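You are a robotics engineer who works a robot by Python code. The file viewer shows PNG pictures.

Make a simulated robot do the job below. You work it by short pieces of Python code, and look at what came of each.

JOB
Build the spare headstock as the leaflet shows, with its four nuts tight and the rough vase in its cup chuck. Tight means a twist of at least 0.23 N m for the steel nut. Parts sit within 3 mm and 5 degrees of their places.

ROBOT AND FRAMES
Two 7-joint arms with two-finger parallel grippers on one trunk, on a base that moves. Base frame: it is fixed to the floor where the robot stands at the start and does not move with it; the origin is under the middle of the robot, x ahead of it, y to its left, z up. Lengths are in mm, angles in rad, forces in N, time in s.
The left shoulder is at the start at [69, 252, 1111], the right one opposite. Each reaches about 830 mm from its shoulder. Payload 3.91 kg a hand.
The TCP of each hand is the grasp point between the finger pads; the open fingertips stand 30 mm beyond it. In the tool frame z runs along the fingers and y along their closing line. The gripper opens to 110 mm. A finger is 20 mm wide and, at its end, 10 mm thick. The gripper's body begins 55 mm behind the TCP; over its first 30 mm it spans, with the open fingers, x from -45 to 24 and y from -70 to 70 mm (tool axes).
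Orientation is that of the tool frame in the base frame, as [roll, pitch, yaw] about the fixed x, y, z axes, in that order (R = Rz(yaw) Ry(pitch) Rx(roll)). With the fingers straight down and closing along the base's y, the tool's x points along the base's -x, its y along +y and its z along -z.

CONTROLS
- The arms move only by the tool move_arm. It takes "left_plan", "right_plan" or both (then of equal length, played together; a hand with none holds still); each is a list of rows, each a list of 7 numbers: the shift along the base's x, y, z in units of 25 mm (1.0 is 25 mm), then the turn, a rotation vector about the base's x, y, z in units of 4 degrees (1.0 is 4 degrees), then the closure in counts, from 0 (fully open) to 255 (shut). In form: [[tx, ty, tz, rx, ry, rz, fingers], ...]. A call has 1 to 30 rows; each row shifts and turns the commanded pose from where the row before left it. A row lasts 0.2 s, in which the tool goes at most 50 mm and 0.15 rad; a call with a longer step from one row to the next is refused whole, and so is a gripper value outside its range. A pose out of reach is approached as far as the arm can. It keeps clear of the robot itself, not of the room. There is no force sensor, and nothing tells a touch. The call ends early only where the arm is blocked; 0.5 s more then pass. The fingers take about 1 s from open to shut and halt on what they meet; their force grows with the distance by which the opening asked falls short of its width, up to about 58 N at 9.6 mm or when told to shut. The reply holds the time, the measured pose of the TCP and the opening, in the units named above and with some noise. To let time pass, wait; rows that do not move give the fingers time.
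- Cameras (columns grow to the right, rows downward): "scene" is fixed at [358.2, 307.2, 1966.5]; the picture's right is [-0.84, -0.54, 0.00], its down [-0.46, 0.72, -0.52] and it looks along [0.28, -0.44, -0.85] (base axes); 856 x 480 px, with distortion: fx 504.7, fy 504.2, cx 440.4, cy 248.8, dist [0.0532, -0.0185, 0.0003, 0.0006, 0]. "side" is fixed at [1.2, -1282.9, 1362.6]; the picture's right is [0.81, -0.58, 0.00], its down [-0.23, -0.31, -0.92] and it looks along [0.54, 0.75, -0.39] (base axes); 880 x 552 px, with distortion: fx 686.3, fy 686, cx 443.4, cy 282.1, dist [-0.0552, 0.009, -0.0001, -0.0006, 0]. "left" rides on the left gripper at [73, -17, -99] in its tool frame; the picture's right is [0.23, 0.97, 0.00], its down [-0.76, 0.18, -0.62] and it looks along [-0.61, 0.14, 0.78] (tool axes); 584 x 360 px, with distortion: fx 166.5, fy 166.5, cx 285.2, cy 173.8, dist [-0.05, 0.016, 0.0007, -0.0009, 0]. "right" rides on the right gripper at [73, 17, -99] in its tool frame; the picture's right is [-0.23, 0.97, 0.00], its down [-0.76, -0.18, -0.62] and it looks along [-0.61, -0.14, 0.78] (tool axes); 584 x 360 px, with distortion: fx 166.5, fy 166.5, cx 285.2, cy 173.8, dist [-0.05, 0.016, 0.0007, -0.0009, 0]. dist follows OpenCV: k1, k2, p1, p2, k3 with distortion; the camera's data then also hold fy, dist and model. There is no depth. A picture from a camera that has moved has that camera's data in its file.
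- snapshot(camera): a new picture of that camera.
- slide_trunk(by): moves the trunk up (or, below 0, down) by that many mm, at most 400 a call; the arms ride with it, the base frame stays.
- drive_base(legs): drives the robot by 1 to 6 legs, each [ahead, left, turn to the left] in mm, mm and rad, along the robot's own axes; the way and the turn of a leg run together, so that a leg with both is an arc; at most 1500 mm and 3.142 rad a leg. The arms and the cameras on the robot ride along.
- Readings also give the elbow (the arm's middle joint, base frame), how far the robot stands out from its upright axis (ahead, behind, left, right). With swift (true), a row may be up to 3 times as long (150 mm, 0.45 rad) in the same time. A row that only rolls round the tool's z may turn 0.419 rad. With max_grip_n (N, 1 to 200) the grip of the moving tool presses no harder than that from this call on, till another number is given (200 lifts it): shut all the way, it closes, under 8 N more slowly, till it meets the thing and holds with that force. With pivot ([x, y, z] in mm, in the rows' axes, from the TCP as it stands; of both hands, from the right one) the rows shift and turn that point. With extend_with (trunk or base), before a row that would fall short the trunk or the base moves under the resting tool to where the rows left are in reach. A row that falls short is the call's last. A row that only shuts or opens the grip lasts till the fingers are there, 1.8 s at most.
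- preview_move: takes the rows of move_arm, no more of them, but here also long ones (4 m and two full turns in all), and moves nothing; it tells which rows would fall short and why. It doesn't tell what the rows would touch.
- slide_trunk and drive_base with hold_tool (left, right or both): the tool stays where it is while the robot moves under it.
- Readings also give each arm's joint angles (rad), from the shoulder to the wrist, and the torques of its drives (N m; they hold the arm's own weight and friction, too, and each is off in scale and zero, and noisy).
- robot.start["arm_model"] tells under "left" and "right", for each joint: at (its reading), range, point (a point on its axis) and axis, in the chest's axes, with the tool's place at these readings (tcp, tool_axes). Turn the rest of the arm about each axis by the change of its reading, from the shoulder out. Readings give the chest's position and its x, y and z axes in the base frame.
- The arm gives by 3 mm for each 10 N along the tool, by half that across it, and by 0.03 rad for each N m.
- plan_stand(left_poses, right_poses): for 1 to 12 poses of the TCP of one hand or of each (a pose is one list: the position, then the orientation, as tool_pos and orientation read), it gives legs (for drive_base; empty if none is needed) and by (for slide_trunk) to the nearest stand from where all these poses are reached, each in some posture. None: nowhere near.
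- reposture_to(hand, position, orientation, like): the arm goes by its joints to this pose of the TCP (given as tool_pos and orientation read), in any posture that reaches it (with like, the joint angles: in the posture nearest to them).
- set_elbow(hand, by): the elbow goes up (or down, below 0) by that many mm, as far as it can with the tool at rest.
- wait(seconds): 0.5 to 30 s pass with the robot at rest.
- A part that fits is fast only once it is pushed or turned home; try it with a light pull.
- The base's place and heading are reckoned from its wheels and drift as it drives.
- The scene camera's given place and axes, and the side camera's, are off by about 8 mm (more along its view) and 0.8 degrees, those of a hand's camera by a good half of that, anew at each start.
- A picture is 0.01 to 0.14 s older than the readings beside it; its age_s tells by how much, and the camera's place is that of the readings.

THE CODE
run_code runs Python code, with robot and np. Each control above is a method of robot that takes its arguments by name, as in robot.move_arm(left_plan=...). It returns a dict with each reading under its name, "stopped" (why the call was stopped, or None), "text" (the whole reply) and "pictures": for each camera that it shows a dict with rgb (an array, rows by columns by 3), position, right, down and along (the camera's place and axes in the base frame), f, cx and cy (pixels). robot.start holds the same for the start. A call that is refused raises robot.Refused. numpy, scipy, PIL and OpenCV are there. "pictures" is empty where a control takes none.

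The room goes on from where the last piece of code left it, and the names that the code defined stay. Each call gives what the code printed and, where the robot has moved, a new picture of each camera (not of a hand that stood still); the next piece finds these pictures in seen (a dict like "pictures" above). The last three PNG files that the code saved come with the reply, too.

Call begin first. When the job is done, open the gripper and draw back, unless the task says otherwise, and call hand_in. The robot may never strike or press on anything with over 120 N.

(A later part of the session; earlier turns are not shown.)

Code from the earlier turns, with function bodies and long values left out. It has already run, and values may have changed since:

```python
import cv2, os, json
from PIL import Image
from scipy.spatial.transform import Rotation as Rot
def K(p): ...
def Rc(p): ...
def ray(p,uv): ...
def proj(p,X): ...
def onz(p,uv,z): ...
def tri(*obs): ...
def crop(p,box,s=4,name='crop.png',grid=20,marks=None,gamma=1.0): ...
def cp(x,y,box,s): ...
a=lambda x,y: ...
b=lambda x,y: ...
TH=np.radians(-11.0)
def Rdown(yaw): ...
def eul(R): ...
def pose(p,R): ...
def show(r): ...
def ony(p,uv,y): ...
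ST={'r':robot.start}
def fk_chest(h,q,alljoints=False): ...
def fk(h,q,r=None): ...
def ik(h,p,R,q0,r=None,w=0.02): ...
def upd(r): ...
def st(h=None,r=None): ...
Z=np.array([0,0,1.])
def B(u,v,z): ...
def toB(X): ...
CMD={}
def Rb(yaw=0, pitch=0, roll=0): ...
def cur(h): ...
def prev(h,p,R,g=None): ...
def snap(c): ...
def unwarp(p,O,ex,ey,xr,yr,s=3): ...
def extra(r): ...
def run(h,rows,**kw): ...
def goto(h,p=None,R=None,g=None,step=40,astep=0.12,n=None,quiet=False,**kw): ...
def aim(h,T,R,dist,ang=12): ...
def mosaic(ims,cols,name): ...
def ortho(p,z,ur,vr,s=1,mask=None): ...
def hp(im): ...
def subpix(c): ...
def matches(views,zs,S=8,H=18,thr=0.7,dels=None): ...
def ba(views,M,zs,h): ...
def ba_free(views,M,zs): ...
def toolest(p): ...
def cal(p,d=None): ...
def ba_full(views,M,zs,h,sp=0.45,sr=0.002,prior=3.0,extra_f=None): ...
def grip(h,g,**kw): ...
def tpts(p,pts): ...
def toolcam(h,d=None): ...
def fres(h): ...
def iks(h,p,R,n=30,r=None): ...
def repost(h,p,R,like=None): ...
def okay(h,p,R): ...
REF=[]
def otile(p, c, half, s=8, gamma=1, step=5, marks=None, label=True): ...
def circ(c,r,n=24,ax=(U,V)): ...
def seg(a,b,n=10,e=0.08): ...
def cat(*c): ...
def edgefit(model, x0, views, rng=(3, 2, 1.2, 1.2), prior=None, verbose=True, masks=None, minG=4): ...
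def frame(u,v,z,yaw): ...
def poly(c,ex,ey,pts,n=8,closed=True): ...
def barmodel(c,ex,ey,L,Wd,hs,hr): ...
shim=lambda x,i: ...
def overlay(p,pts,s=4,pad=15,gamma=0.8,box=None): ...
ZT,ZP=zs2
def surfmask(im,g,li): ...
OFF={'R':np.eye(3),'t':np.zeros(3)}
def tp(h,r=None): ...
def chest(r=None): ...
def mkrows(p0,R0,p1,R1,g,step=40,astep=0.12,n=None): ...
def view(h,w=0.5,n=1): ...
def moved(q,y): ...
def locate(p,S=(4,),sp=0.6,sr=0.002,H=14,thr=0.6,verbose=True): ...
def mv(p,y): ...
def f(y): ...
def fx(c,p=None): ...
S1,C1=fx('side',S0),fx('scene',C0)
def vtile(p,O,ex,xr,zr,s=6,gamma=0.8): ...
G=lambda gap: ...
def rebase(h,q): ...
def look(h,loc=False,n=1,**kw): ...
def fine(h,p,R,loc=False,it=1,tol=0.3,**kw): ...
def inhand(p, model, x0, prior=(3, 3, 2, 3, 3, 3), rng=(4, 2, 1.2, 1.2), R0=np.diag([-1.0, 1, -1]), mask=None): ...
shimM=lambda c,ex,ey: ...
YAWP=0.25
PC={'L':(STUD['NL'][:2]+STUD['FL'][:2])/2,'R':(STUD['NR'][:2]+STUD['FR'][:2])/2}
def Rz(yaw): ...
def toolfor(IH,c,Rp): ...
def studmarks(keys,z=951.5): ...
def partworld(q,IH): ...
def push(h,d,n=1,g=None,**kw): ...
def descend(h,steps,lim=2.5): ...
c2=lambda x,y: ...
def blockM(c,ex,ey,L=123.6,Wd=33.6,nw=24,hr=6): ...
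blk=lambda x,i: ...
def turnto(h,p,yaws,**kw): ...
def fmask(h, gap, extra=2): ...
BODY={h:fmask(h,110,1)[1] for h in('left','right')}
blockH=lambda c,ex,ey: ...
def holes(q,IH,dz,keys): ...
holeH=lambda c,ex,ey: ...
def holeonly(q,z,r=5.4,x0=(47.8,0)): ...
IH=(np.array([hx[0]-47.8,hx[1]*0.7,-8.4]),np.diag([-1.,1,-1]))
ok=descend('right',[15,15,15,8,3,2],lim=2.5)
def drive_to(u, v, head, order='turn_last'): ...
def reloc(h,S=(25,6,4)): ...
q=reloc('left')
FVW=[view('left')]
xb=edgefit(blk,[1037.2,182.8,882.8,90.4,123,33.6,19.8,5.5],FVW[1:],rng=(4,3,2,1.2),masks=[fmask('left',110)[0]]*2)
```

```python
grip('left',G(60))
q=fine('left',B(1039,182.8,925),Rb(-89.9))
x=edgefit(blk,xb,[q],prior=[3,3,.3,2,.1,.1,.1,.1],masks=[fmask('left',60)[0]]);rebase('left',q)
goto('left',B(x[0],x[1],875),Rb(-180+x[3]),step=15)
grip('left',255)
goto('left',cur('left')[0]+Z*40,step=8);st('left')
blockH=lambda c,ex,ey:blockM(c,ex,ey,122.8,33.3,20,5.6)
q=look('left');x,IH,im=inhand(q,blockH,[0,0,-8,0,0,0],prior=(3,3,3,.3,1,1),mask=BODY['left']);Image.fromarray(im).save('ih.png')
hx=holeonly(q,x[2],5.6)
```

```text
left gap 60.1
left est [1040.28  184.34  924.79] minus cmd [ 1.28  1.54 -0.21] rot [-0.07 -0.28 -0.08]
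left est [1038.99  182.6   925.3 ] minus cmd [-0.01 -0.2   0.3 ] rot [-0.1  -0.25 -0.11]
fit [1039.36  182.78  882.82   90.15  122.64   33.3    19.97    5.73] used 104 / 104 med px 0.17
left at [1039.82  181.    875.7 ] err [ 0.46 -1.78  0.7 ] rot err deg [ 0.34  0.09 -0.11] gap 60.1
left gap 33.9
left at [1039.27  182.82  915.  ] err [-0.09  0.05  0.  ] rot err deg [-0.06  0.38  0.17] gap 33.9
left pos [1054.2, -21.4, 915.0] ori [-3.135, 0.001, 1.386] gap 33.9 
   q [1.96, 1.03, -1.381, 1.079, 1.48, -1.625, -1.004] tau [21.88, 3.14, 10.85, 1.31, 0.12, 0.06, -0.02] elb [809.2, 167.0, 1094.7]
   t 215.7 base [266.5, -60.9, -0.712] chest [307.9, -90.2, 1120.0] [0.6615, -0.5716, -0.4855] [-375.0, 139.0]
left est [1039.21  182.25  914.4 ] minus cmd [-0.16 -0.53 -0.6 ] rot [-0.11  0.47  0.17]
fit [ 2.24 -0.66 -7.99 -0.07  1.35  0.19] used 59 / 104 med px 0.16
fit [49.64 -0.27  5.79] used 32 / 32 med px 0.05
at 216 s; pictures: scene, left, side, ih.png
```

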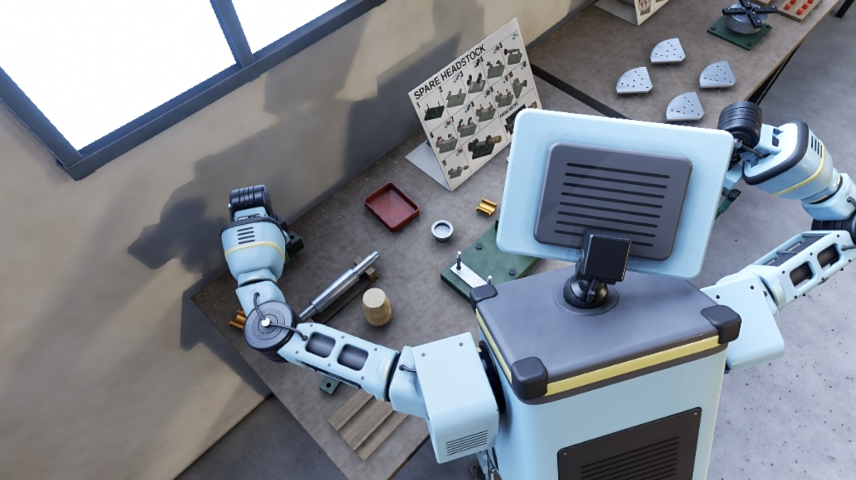

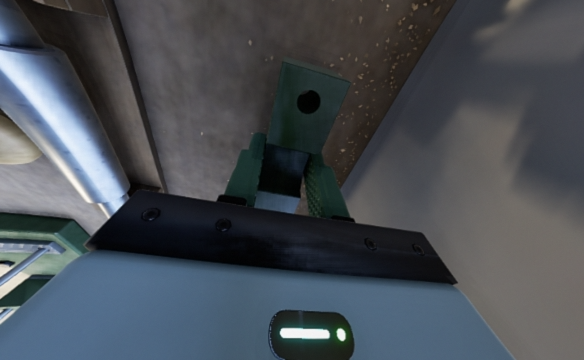

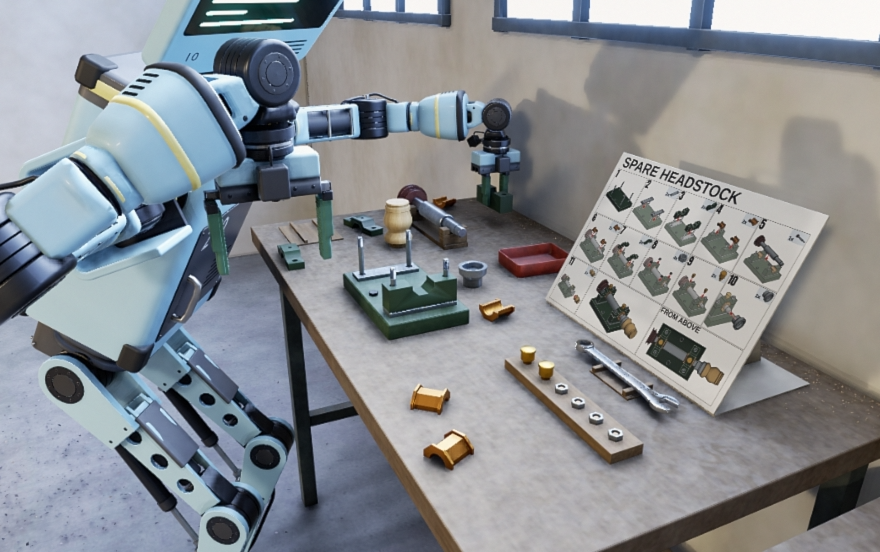

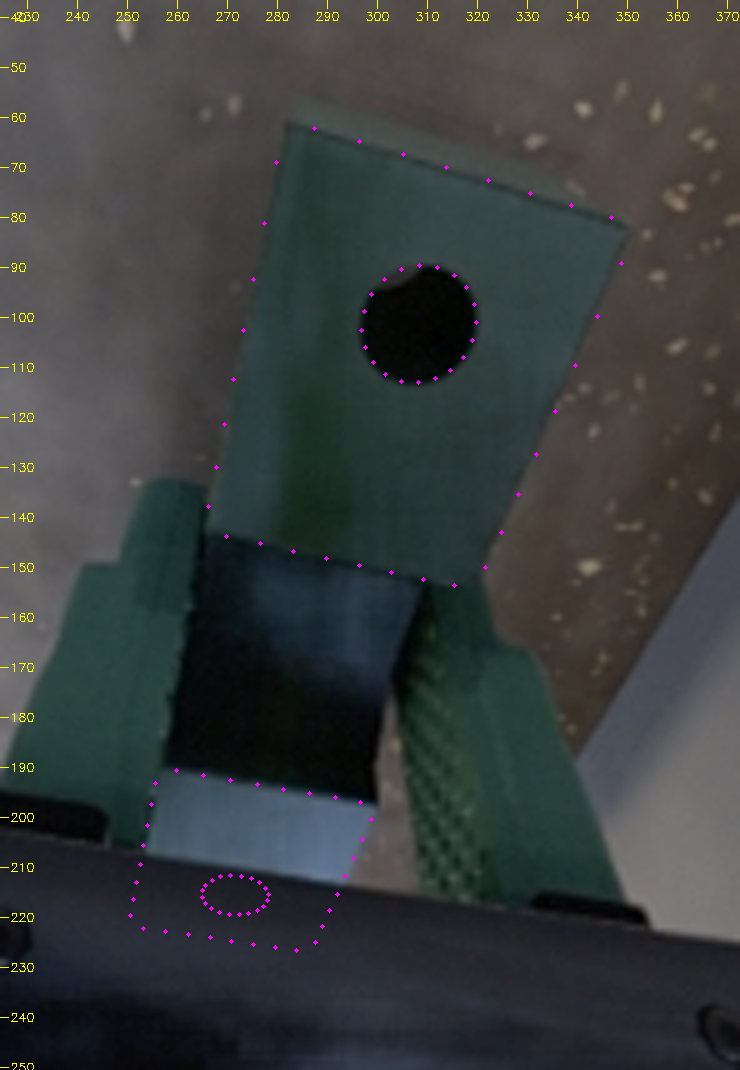

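```python
def blockH2(c,ex,ey):
    ez=np.cross(ex,ey);e=-ex*61.6-ez*42
    return cat(blockM(c,ex,ey,123.2,33.4,20,5.7),seg(c+e+ey*16.7,c+e-ey*16.7,16))
x,IH,im0=inhand(q,blockH2,x,prior=(3,3,3,.3,3,1),mask=BODY['left'],rng=(2,1.2,1))
goto('left',B(1020,170,1030),step=20)
goto('left',B(830,0,1040),Rb(-50),step=25)
p,R=toolfor((IH[0],np.diag([-1.,1,-1])),B(*PC['L'],951.5+42+8),Rz(YAWP))
goto('left',p+Z*40,R,step=25)
q=fine('left',p,R,loc=True,it=1)
x,IH,im=inhand(q,blockH2,x,prior=(3,3,3,.3,3,1),mask=BODY['left'],rng=(2,1.2,1));mosaic([im0,im],2,'ih.png')
hx=holeonly(q,x[2]-48*np.radians(x[4]),5.6,(49.6,0));holes(q,IH,42,('NL','FL'));st('left')
```

```text
fit [ 2.01 -0.59 -7.65 -0.15  1.01  0.23] used 58 / 120 med px 0.11
left at [1019.18  168.16 1031.8 ] err [-0.82 -1.84  1.8 ] rot err deg [-0.06  0.38  0.17] gap 33.9
left at [ 830.89   -0.51 1040.5 ] err [ 0.89 -0.51  0.5 ] rot err deg [-0.13  0.24 -0.03] gap 33.9
left at [ 649.27 -105.98 1032.7 ] err [-0.21 -1.68 -1.15] rot err deg [-0.38  0.23  0.02] gap 33.9
locate n 99 med px 0.12 shift [ 0.12  0.77 -0.24] rot [-0.06 -0.07 -0.02] -> tool [ 648.69 -106.21  993.3 ]
left est [ 648.69 -106.21  993.3 ] minus cmd [-0.78 -1.92 -0.55] rot [-0.41  0.17  0.04]
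locate n 101 med px 0.13 shift [0.51 0.53 0.44] rot [-0.11 -0.04 -0.03] -> tool [ 649.75 -104.29  994.15]
left est [ 649.75 -104.29  994.15] minus cmd [0.27 0.01 0.3 ] rot [-0.04 -0.21  0.06]
fit [ 1.28 -0.3  -7.15 -0.04  0.57  0.13] used 74 / 120 med px 0.13
fit [49.5  -0.25  5.8 ] used 32 / 32 med px 0.03
NL hole bottom [ 600.38 -104.74  959.6 ] minus stud [0.7  0.32 8.06]
FL hole bottom [ 695.97 -104.44  959.  ] minus stud [0.72 0.29 7.54]
part tilt [ 0.36  0.   57.3 ]
left pos [617.4, -230.2, 993.5] ori [-3.142, 0.003, 2.958] gap 33.9 
   q [2.255, 0.562, -1.503, 2.168, 1.782, -1.621, 2.145] tau [18.92, 0.71, 11.13, -2.16, 0.14, 0.13, -0.02] elb [809.6, 12.2, 1165.9]
   t 225.4 base [266.5, -60.9, -0.712] chest [307.5, -89.8, 1117.3] [0.6609, -0.5708, -0.4872] [-375.0, 139.0]
at 225 s; pictures: scene, left, side, ih.png
```

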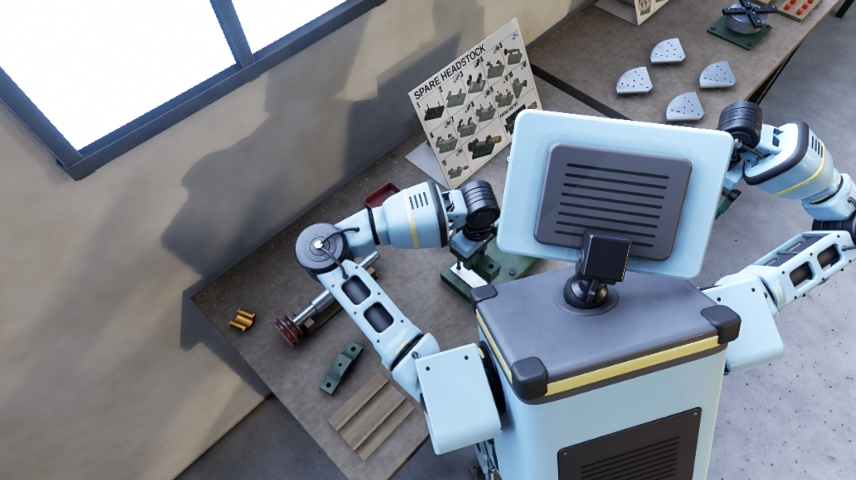

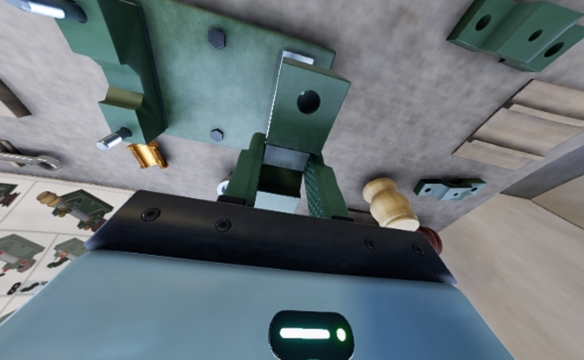

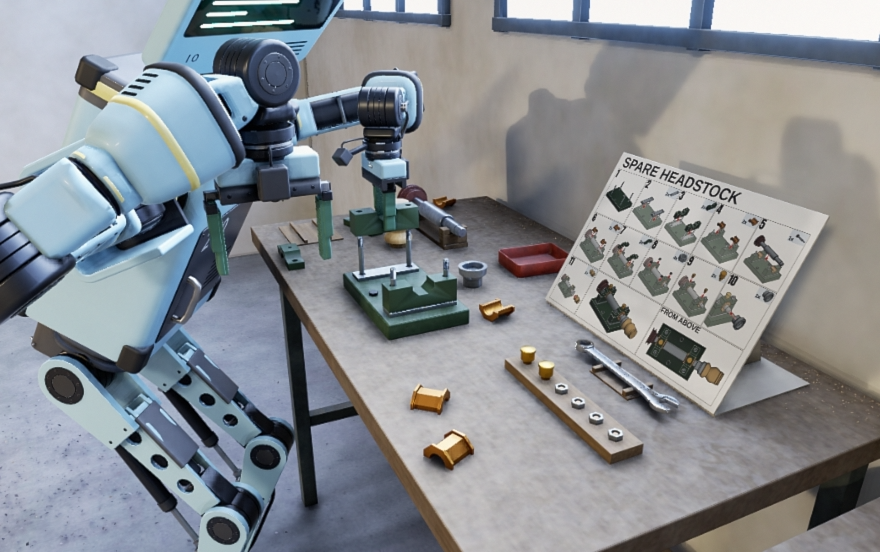

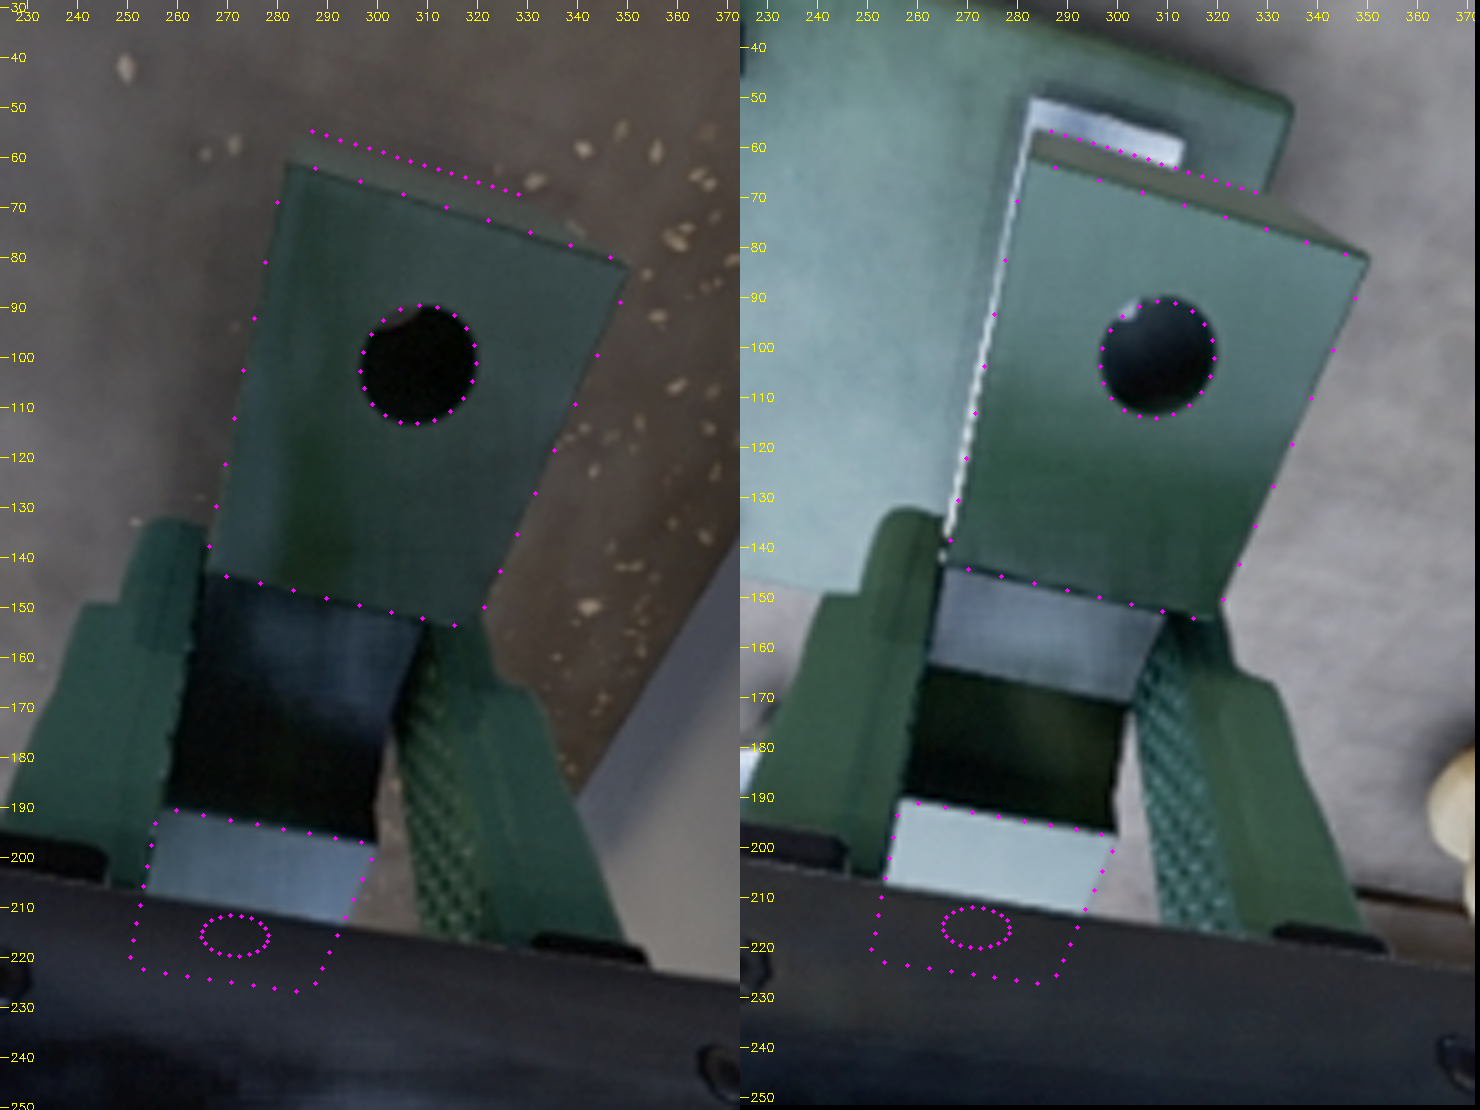

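```python
rebase('left',q);push('left',B(-.7,-.3,-5))
q=look('left',True);holes(q,IH,42,('NL','FL'))
c,Rp=partworld(q,IH);e=toB(c-Rp[:,2]*42)[:2]-PC['L']
if np.linalg.norm(e)>0.6: rebase('left',q);push('left',B(-e[0],-e[1],-1))
ok=descend('left',[3,3,4,8],lim=2.2)
if ok:
    q=look('left',True);holes(q,IH,42,('NL','FL'));holeonly(q,-7.7,5.7,(49.5,0))
```

```text
at [ 648.14 -103.85  989.9 ] lag [-0.9   0.73  0.75] rot [0.07 0.03 0.07] gap 33.9 tau [18.39, 1.45, 11.23, -2.05, 0.12, 0.18, -0.01]
locate n 99 med px 0.11 shift [ 0.27  0.14 -0.17] rot [-0.13 -0.05 -0.1 ] -> tool [ 648.75 -103.73  989.24]
left est [ 648.75 -103.73  989.24] minus cmd [-0.3   0.86  0.09] rot [-0.02 -0.   -0.02]
NL hole bottom [ 599.38 -104.18  954.69] minus stud [-0.3   0.88  3.15]
FL hole bottom [ 694.98 -103.91  954.09] minus stud [-0.28  0.81  2.63]
part tilt [ 0.36  0.03 57.3 ]
 at [ 648.77 -103.94  987.7 ] lag [-0.27  0.64 -0.54] rot [0.09 0.04 0.09] gap 33.9 tau [19.11, 1.0, 11.41, -2.15, 0.2, 0.08, 0.01]
 at [ 649.93 -105.75  983.9 ] lag [ 0.9  -1.18 -1.34] rot [0.09 0.04 0.09] gap 33.9 tau [18.52, 1.63, 11.04, -1.88, 0.13, 0.17, -0.05]
 at [ 648.61 -104.68  982.3 ] lag [-0.43 -0.11  0.06] rot [0.16 0.04 0.09] gap 33.9 tau [18.41, 1.55, 11.27, -1.71, 0.07, 0.18, -0.01]
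 at [ 650.02 -105.12  977.6 ] lag [ 0.98 -0.55 -0.64] rot [0.16 0.04 0.09] gap 33.9 tau [18.53, 1.55, 11.22, -2.0, 0.15, 0.14, -0.07]
 at [ 648.04 -103.87  969.5 ] lag [-0.99  0.7  -0.74] rot [0.09 0.04 0.09] gap 33.9 tau [18.52, 1.11, 11.25, -1.81, 0.12, 0.12, -0.04]
locate n 82 med px 0.13 shift [ 0.93 -1.03  0.54] rot [-0.07 -0.07 -0.04] -> tool [ 649.06 -105.16  969.7 ]
left est [ 649.06 -105.16  969.7 ] minus cmd [ 0.02 -0.59 -0.54] rot [ 0.06 -0.02  0.01]
NL hole bottom [ 599.71 -105.58  935.13] minus stud [  0.03  -0.52 -16.41]
FL hole bottom [ 695.3  -105.3   934.57] minus stud [  0.05  -0.58 -16.89]
part tilt [ 0.34 -0.04 57.3 ]
fit [49.52 -0.27  5.79] used 32 / 32 med px 0.02
at 231 s; pictures: scene, left, side
```

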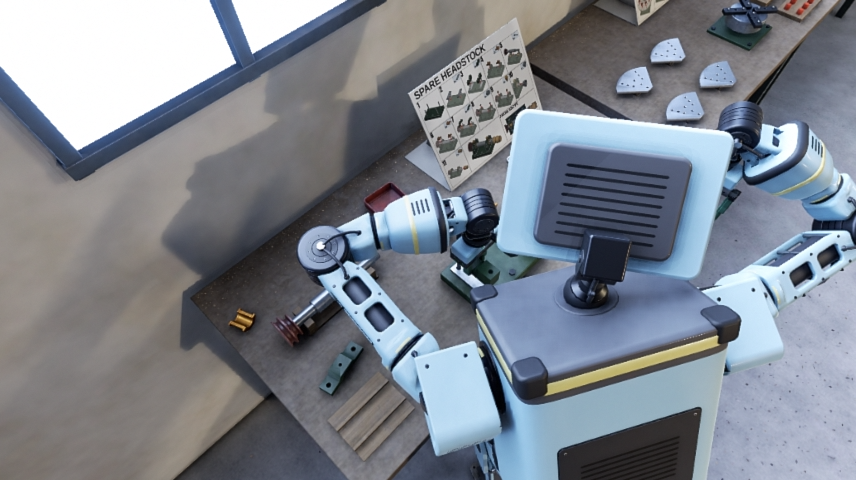

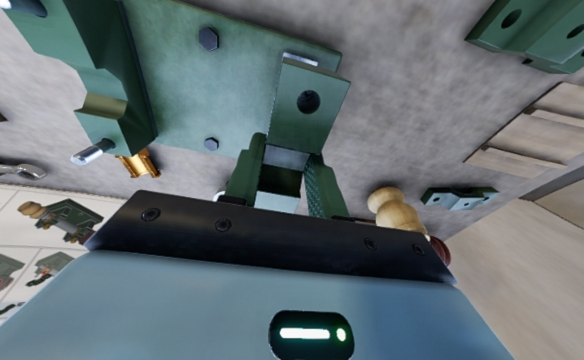

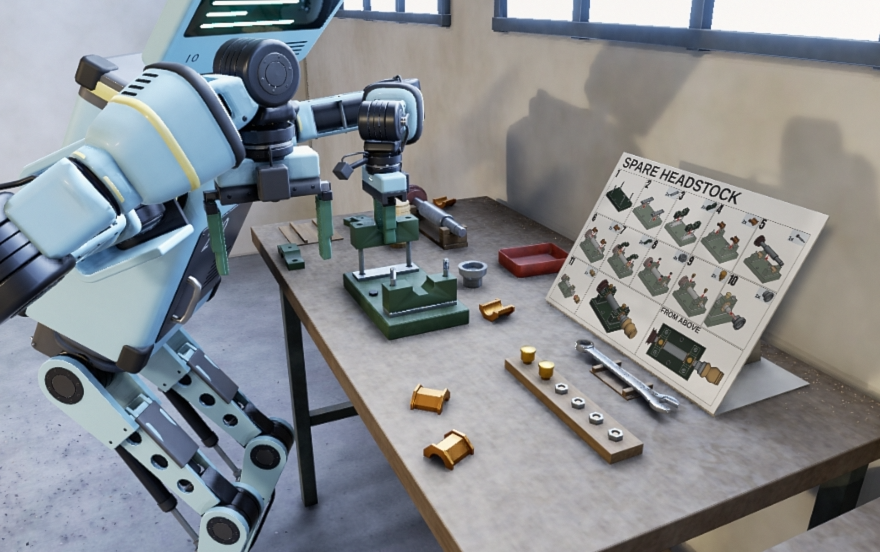

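```python
push('left',B(0,.3,0))
ok=descend('left',[15,15,15,8,3,2],lim=2.5)
q=look('left',True);holes(q,IH,42,('NL','FL'))
if tp('left')[0][2]<915:
    grip('left',G(60));goto('left',cur('left')[0]+Z*110)
    q=look('left',True);im=overlay(q,blk([*PC['L'],920.7,.25,123,33.6,19.8,5.5],0)[0],4,30)
    goto('left',B(830,100,1050),Rb(-50),g=0)
    SV=[]
    for p,R in [(B(900,300,1000),Rb(-50)),(B(978,346,950),Rb(0)),(B(978,346,950),Rb(-90))]:
        if okay('left',p,R): goto('left',p,R);SV.append(view('left'))
    mosaic([im]+[otile(p,(978,346,858),40,7) for p in SV],4,'ih.png')
```

```text
at [ 648.14 -103.85  969.4 ] lag [-0.89  0.42 -0.84] rot [0.09 0.04 0.09] gap 33.9 tau [18.99, 1.12, 11.06, -1.49, 0.13, 0.14, -0.02]
 at [ 648.82 -105.25  954.9 ] lag [-0.22 -0.98 -0.34] rot [0.16 0.04 0.09] gap 33.9 tau [18.87, 1.46, 11.59, -1.4, 0.12, 0.17, -0.03]
 at [ 649.65 -104.79  940.4 ] lag [ 0.61 -0.51  0.16] rot [0.16 0.04 0.09] gap 33.9 tau [19.09, 1.49, 11.45, -0.58, 0.07, 0.22, -0.01]
 at [ 648.88 -105.03  925.3 ] lag [-0.16 -0.76  0.06] rot [0.09 0.04 0.09] gap 33.9 tau [19.08, 1.16, 11.19, -0.31, 0.22, 0.17, -0.01]
 at [ 649.45 -104.31  916.9 ] lag [ 0.42 -0.04 -0.34] rot [0.09 0.04 0.09] gap 33.9 tau [18.66, 1.41, 11.27, -0.15, 0.07, 0.12, -0.06]
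 at [ 649.59 -104.49  914.  ] lag [ 0.55 -0.22 -0.24] rot [0.09 0.04 0.09] gap 33.9 tau [18.5, 0.01, 11.0, 0.16, 0.04, 0.15, 0.02]
 at [ 649.11 -105.19  914.  ] lag [ 0.08 -0.92  1.76] rot [-0.02  0.15  0.09] gap 33.9 tau [17.86, 0.79, 9.91, -0.19, -0.19, 0.08, 0.06]
locate n 66 med px 0.16 shift [-0.07  0.5  -0.1 ] rot [ 0.04 -0.03 -0.08] -> tool [ 649.13 -104.79  913.38]
left est [ 649.13 -104.79  913.38] minus cmd [ 0.09 -0.51  1.14] rot [-0.    0.17  0.01]
NL hole bottom [ 599.66 -105.25  878.98] minus stud [ -0.02  -0.19 -72.56]
FL hole bottom [ 695.25 -104.97  878.09] minus stud [ -0.    -0.24 -73.36]
part tilt [ 0.53  0.03 57.3 ]
left gap 59.6
left at [ 648.19 -105.17 1021.8 ] err [-0.85 -0.89 -0.44] rot err deg [-0.02  0.27  0.04] gap 59.6
locate n 166 med px 0.08 shift [ 0.12  0.43 -0.09] rot [-0.05 -0.05 -0.01] -> tool [ 648.07 -104.5  1021.98]
left est [ 648.07 -104.5  1021.98] minus cmd [-0.97 -0.23 -0.26] rot [-0.07  0.17  0.03]
left at [ 830.27  101.01 1050.8 ] err [0.27 1.01 0.8 ] rot err deg [0.12 0.3  0.08] gap 110.5
left at [899.23 298.62 999.7 ] err [-0.77 -1.38 -0.3 ] rot err deg [0.2  0.21 0.2 ] gap 110.5
left at [978.13 345.8  950.6 ] err [ 0.13 -0.2   0.6 ] rot err deg [0.02 0.34 0.1 ] gap 110.5
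left at [978.07 345.59 950.3 ] err [ 0.07 -0.41  0.3 ] rot err deg [ 0.4  -0.03 -0.26] gap 110.5
at 250 s; pictures: scene, left, side
```

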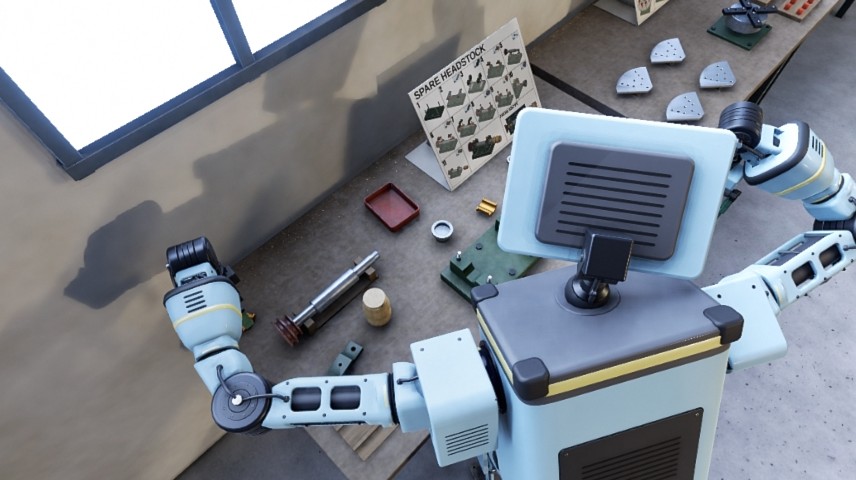

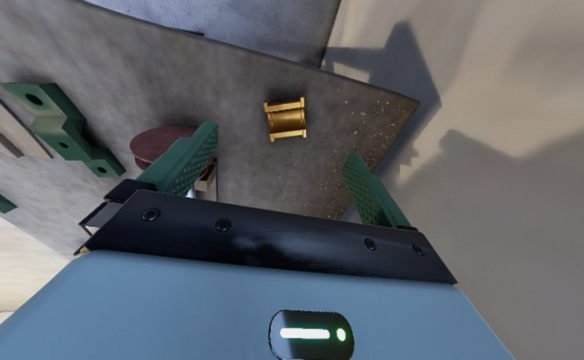

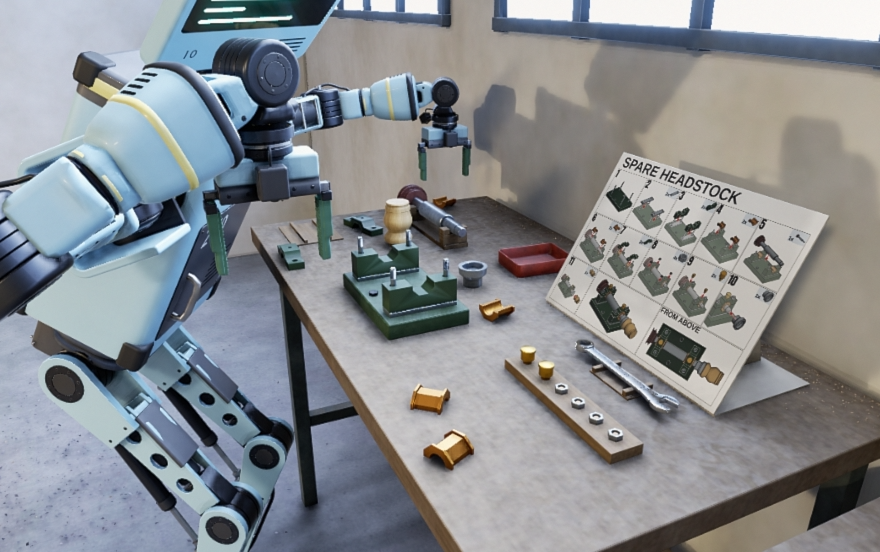

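```python
def mosaic(ims,cols,name='m.png'):
    h=max(i.shape[0] for i in ims);w=max(i.shape[1] for i in ims);rows=(len(ims)+cols-1)//cols
    M=np.zeros((rows*h,cols*w,3),np.uint8)
    for k,i in enumerate(ims): M[k//cols*h:k//cols*h+i.shape[0],k%cols*w:k%cols*w+i.shape[1]]=i
    s=min(1,1900/max(M.shape[:2]))
    if s<1: M=cv2.resize(M,None,fx=s,fy=s,interpolation=cv2.INTER_AREA)
    Image.fromarray(M).save(name)
mosaic([otile(p,(978,346,863),40,7,gamma=.7) for p in SV]+[otile(REF[i],(777,-309,863),40,7,gamma=.7) for i in(9,5,11)],3)
```

```text
at 250 s; pictures: m.png
```

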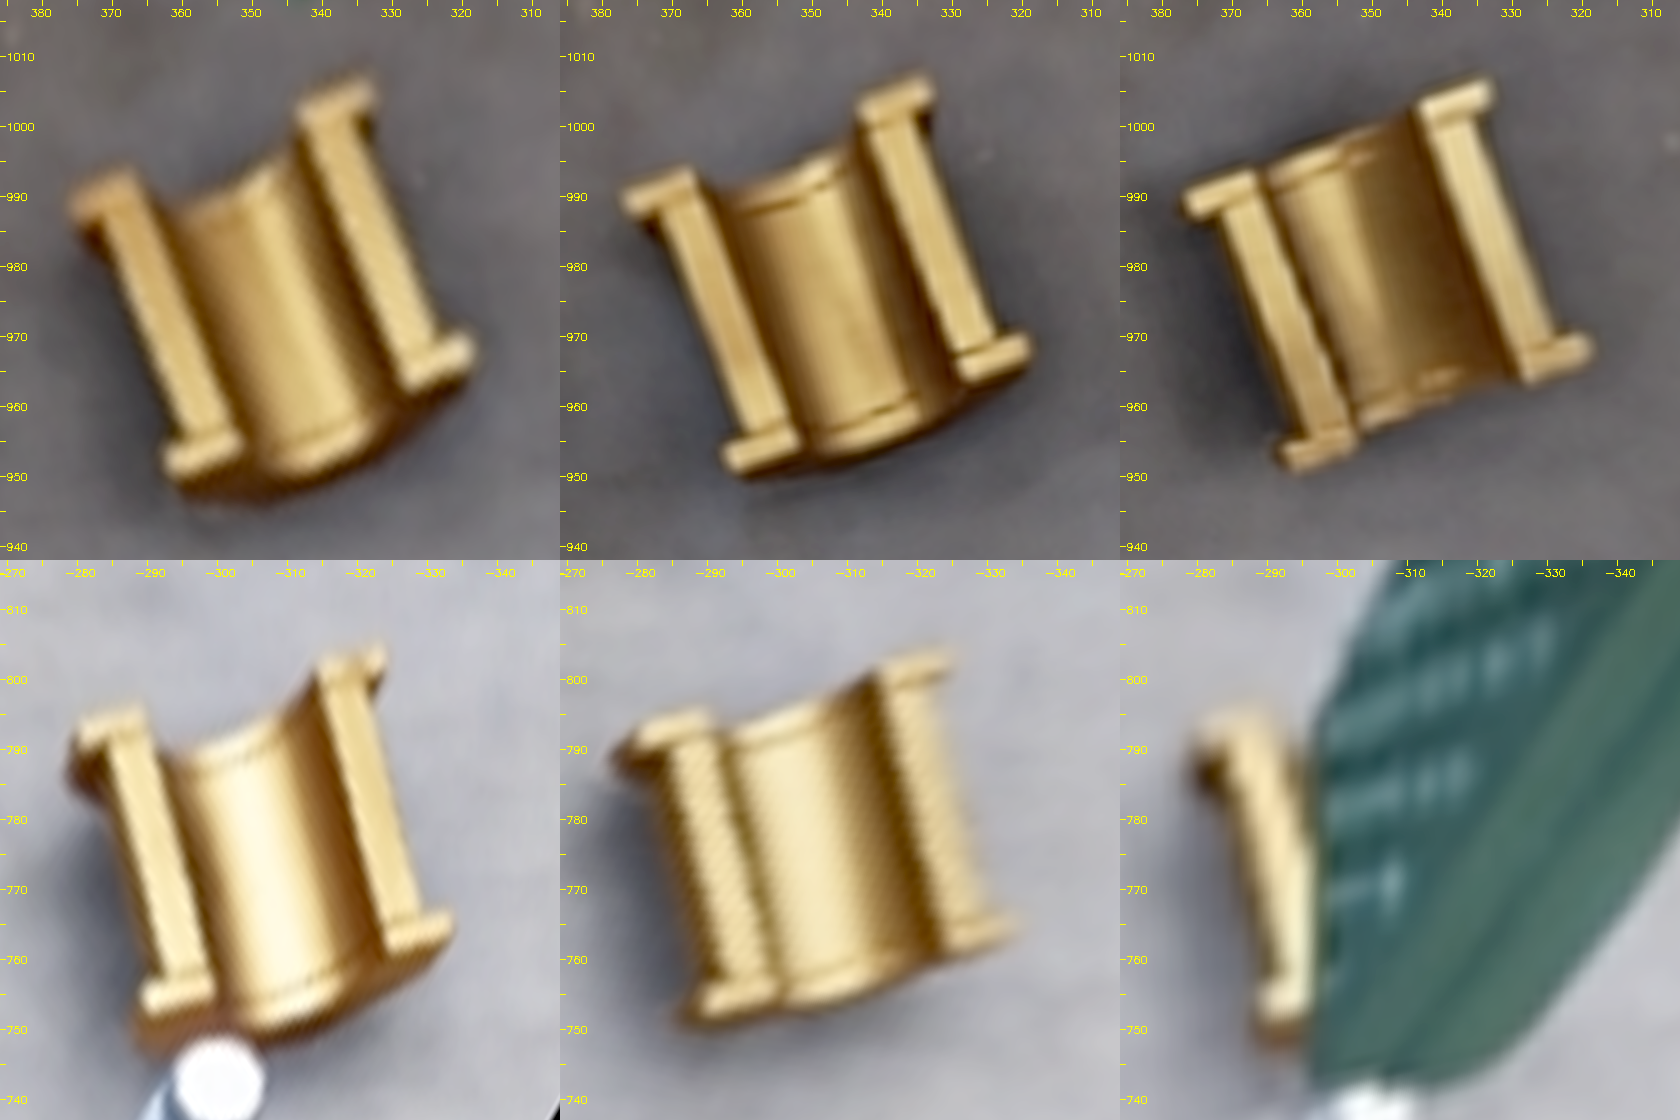

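```python
def shellM(c,ex,ey,L=21.5,Li=17.5,F=23,Bw=19,rb=12.6):
    # ex across, ey along the axis; split face
    out=[]
    for s in(-1,1):
        P_=lambda a,b:c+ex*s*a+ey*b
        out+=[seg(P_(rb,-L),P_(rb,L),10),seg(P_(Bw,-Li),P_(Bw,Li),8,.15)]
        for t in(-1,1): out+=[seg(P_(rb,t*L),P_(F,t*L),5,.15),seg(P_(F,t*L),P_(F,t*Li),2,.35),seg(P_(F,t*Li),P_(Bw,t*Li),2,.35)]
    return cat(*out)
shl=lambda x,i:shellM(*frame(*x[:4]),*x[4:])
xs4=edgefit(shl,[978.5,347.5,863,21-90,21.5,17.5,23,19,12.6],SV,rng=(2,1.2,1))
xs3=edgefit(shl,[778,-306.5,863,14-90,21.5,17.5,23,19,12.6],[REF[9],REF[5]],rng=(2,1.2,1))
grip('left',G(68))
q=fine('left',B(xs4[0],xs4[1],905),Rb(xs4[3]))
x=edgefit(shl,xs4,[q],prior=[3,3,.5,2,.1,.1,.1,.1,.1],rng=(2,1.2,1));rebase('left',q)
mosaic([overlay(p,shl(xs4,0)[0],8,10) for p in SV]+[overlay(q,shl(x,0)[0],8,10)],4)
```

```text
fit [978.78 347.67 862.69 -68.76  21.31  17.71  22.84  18.92  12.78] used 216 / 216 med px 0.12
fit [ 778.38 -306.67  863.33  -75.84   21.16   17.74   22.38   18.67   12.79] used 138 / 144 med px 0.08
left gap 67.8
left est [978.3  347.48 905.66] minus cmd [-0.49 -0.19  0.66] rot [ 0.16  0.02 -0.14]
left est [979.8  347.68 904.77] minus cmd [ 1.02  0.01 -0.23] rot [ 0.19 -0.04 -0.13]
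fit [978.86 347.38 862.52 -68.65  21.29  17.75  22.8   18.84  12.91] used 72 / 72 med px 0.11
at 253 s; pictures: scene, left, side, m.png
```

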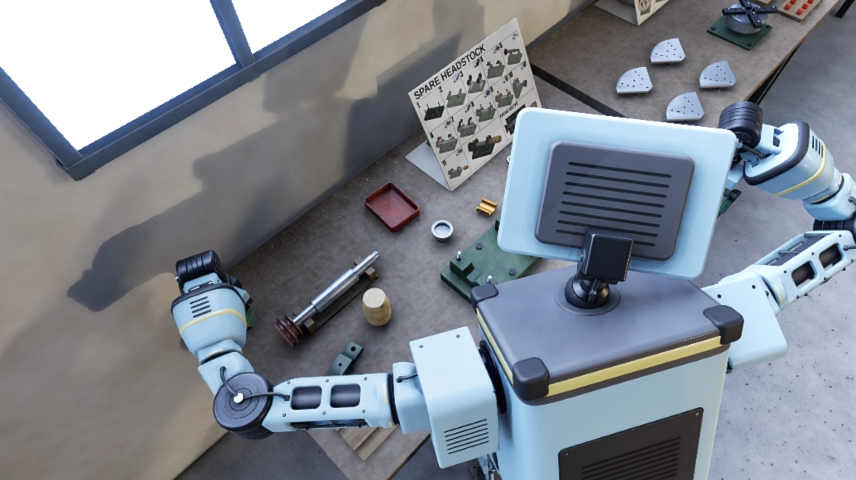

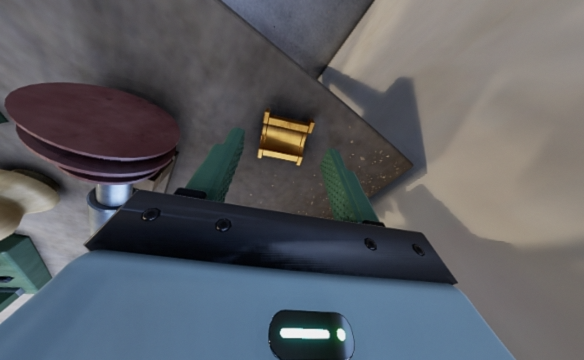

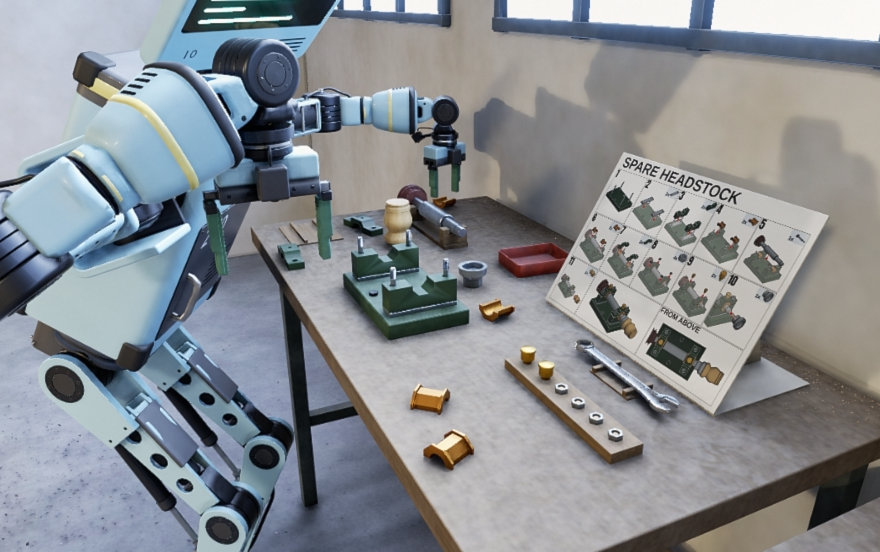

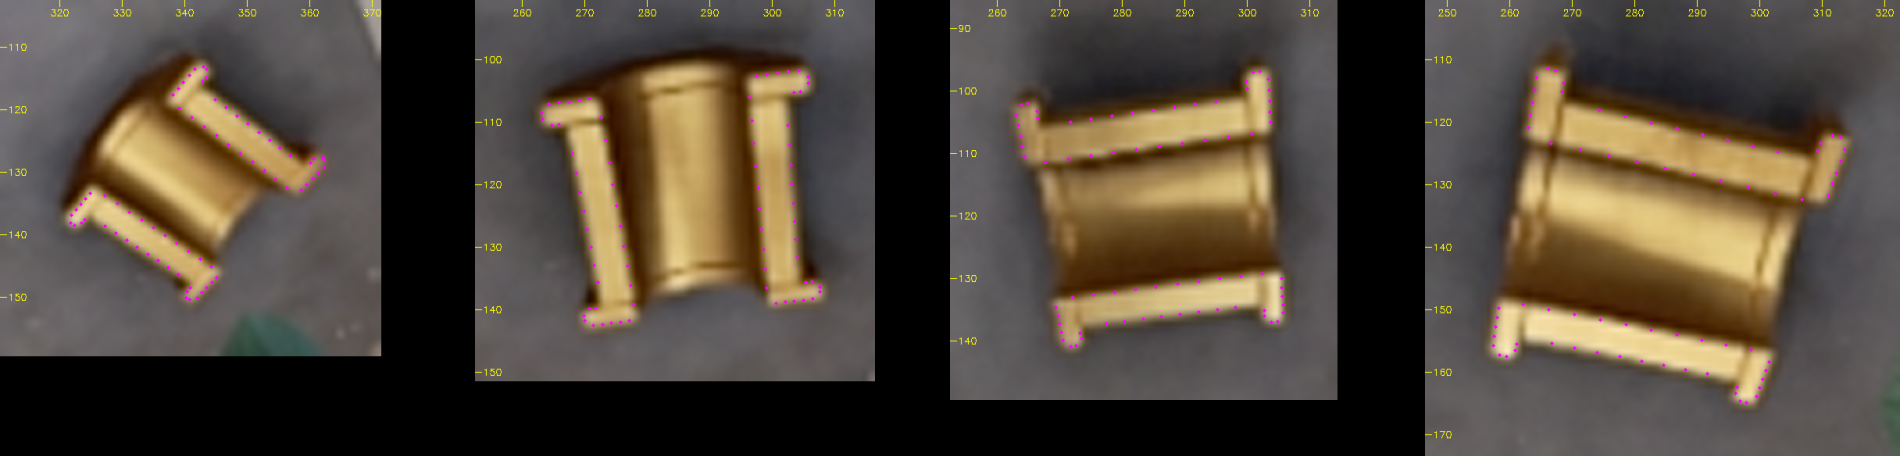

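```python
goto('left',B(x[0],x[1],872.6),Rb(x[3]),step=12)
grip('left',255,max_grip_n=30)
goto('left',cur('left')[0]+Z*40,step=10)
shellH=lambda c,ex,ey:shellM(c,ex,ey,21.3,17.7,22.8,18.9,12.8)
q=look('left');x,IH,im=inhand(q,shellH,[0,0,10,0,0,0],prior=(3,3,3,.3,3,1),mask=BODY['left'],rng=(3,2,1.2,1))
goto('left',B(960,330,1020),step=30)
goto('left',B(800,60,1030),Rb(-30),step=35)
p,R=toolfor((IH[0],np.diag([-1.,1,-1])),B(*PC['L'],965),Rz(YAWP))
goto('left',p+Z*50,R,step=35)
goto('left',p,R);q=look('left',True)
x,IH,im2=inhand(q,shellH,x,prior=(3,3,3,.3,3,1),mask=BODY['left'],rng=(3,2,1.2,1))
def blockEnds(c,ex,ey): return cat(*[poly(c,ex,ey,[(s*61.6,16.7),(s*61.6,-16.7),(s*20,-16.7),(s*20,16.7)],8) for s in(-1,)])
be=lambda x,i:blockEnds(*frame(*x))
xl=edgefit(be,[*PC['L'],920.6,.25],[q],prior=[2,2,.3,.3],rng=(2,1.2,1))
mosaic([im,im2,overlay(q,be(xl,0)[0],5,25)],3)
```

```text
left at [978.57 347.21 872.6 ] err [-0.29 -0.17  0.  ] rot err deg [-0.21  0.08  0.23] gap 67.8
left gap 43.0
left at [977.65 347.75 913.3 ] err [-1.21  0.37  0.7 ] rot err deg [-0.27  0.05  0.11] gap 43.0
left est [977.88 347.79 913.16] minus cmd [-0.97  0.41  0.56] rot [-0.33  0.2   0.22]
fit [-0.23 -0.17 10.56 -0.05 -0.44  0.38] used 72 / 72 med px 0.12
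left at [ 960.1   331.02 1020.  ] err [0.1  1.02 0.  ] rot err deg [-0.28  0.24  0.23] gap 43.0
left at [ 799.67   60.59 1029.9 ] err [-0.33  0.59 -0.1 ] rot err deg [-0.12 -0.39  0.19] gap 43.0
left at [ 647.08 -107.32 1025.8 ] err [-0.16 -2.6   0.24] rot err deg [-0.15 -0.    0.19] gap 43.0
left at [ 646.44 -106.12  976.9 ] err [-0.8  -1.4   1.34] rot err deg [-0.21 -0.12 -0.15] gap 43.0
locate n 94 med px 0.12 shift [0.29 0.63 0.07] rot [-0.06 -0.03  0.06] -> tool [ 647.54 -105.06  976.14]
left est [ 647.54 -105.06  976.14] minus cmd [ 0.3  -0.34  0.58] rot [-0.22 -0.1  -0.01]
fit [ 0.22 -0.33 12.77  0.02  0.42  0.47] used 72 / 72 med px 0.14
fit [ 647.63 -104.56  919.72    0.08] used 31 / 32 med px 0.17
at 264 s; pictures: scene, left, side, m.png
```

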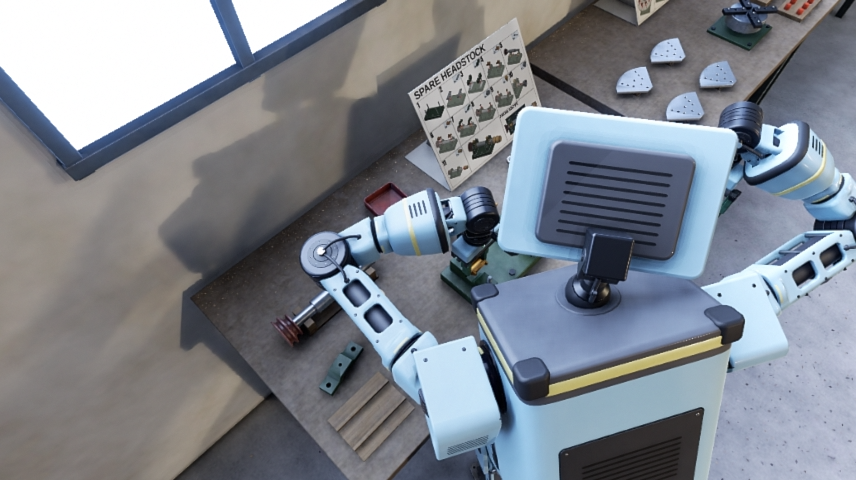

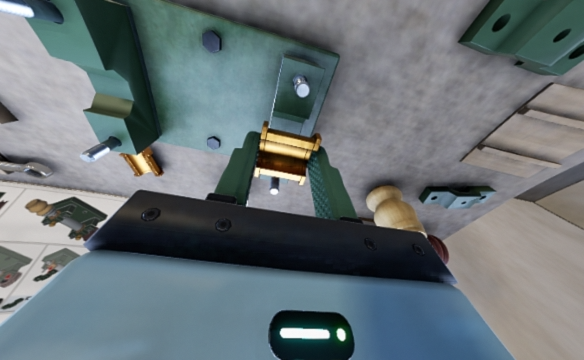

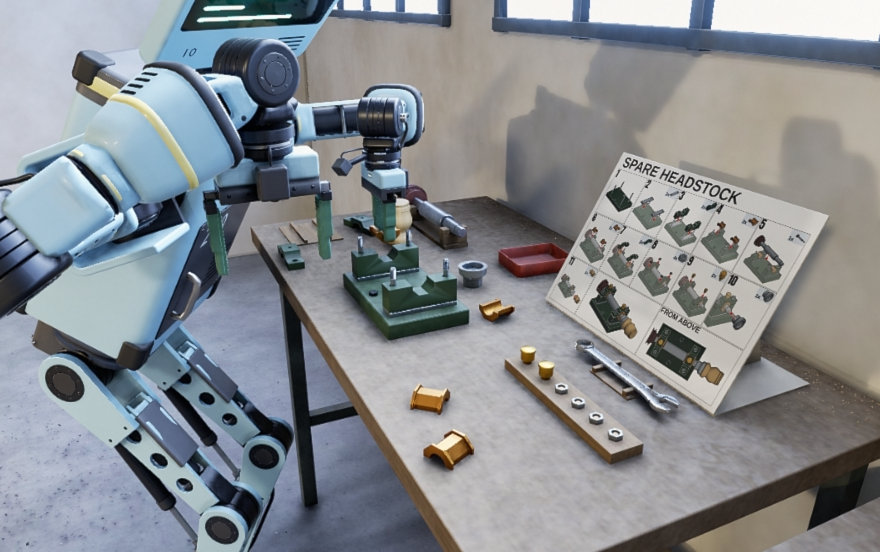

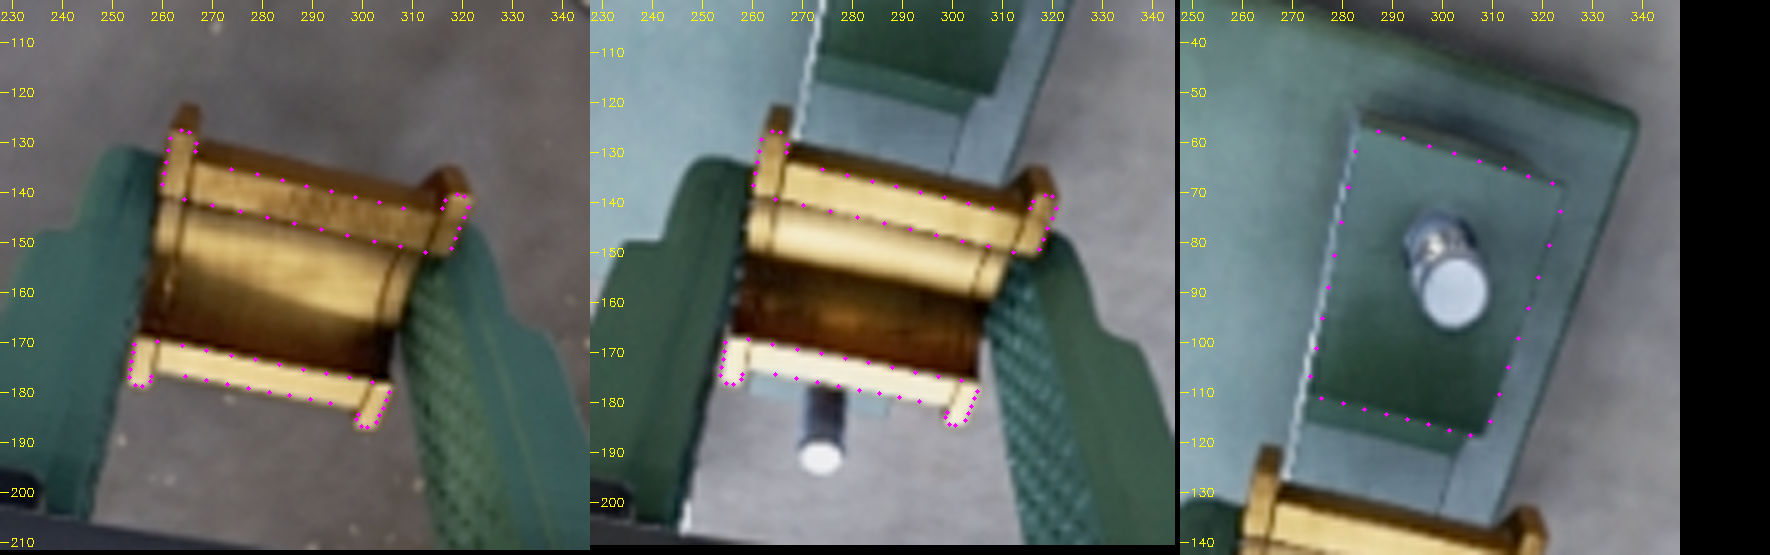

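```python
BC={'L':np.array([647.55,-104.8]),'R':np.array([647.7,-274.0])}
def seat(h,IH,c,yaw,z1,z2,model,x,lim=1.8):
    flat=(IH[0],np.diag([-1.,1,-1]))
    p,R=toolfor(flat,B(*c,z1),Rz(yaw));goto(h,p,R,quiet=True,step=15)
    q=look(h,True);x,IH,im=inhand(q,model,x,prior=(1,1,3,.3,3,1),mask=BODY[h],rng=(2,1.2,1))
    cc,Rp=partworld(q,IH);e=toB(cc)-[*c,z1];print('part err',e);rebase(h,q)
    push(h,B(-e[0],-e[1],-1.5))
    rem=toB(cc)[2]-1.5-z2;n=max(1,int(np.ceil(rem/4)))
    ok=descend(h,[rem/n]*n,lim)
    q=look(h,True);x,IH,im=inhand(q,model,x,prior=(1,1,3,.3,3,1),mask=BODY[h],rng=(2,1.2,1))
    cc,Rp=partworld(q,IH);print('part at',toB(cc),'tilt',toB(Rp[:,2])*57.3);Image.fromarray(im).save('ih.png');return ok,x,IH,q
rebase('left',q)
ok,x,IH,q=seat('left',IH,BC['L'],YAWP,937,920.3,shellH,x)
```

```text
locate n 81 med px 0.14 shift [-0.24  0.66 -0.52] rot [0.06 0.02 0.01] -> tool [ 647.68 -105.54  949.71]
left est [ 647.68 -105.54  949.71] minus cmd [-0.09 -1.08 -0.06] rot [ 0.25 -0.29 -0.03]
fit [ 0.27 -0.33 12.68  0.06  0.51  0.42] used 72 / 72 med px 0.12
part err [-0.08 -1.02  0.03]
 at [ 648.39 -104.62  948.7 ] lag [ 0.64 -0.1   0.49] rot [-0.1  -0.06  0.11] gap 43.0 tau [16.12, 1.26, 8.31, 0.3, 0.04, 0.17, -0.01]
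 at [ 647.75 -103.42  945.6 ] lag [-0.    1.11  1.2 ] rot [-0.1   0.06 -0.  ] gap 43.0 tau [14.72, 1.52, 7.47, 0.04, 0.01, 0.24, -0.05]
 at [ 647.81 -103.2   945.4 ] lag [0.06 1.32 4.81] rot [-0.4   0.06  0.17] gap 43.0 tau [11.43, 0.94, 4.36, -0.07, -0.21, 0.46, -0.04]
LAG, stop
locate n 78 med px 0.18 shift [ 0.15 -0.22  0.02] rot [-0.02 -0.02 -0.07] -> tool [ 647.68 -103.6   945.26]
left est [ 647.68 -103.6   945.26] minus cmd [-0.08  0.92  4.66] rot [-0.54 -0.02  0.05]
fit [ 0.38 -0.39 12.53  0.1   0.56  0.54] used 72 / 72 med px 0.13
part at [ 647.37 -104.06  932.73] tilt [ 0.25  0.39 57.3 ]
at 268 s; pictures: scene, left, side, ih.png
```

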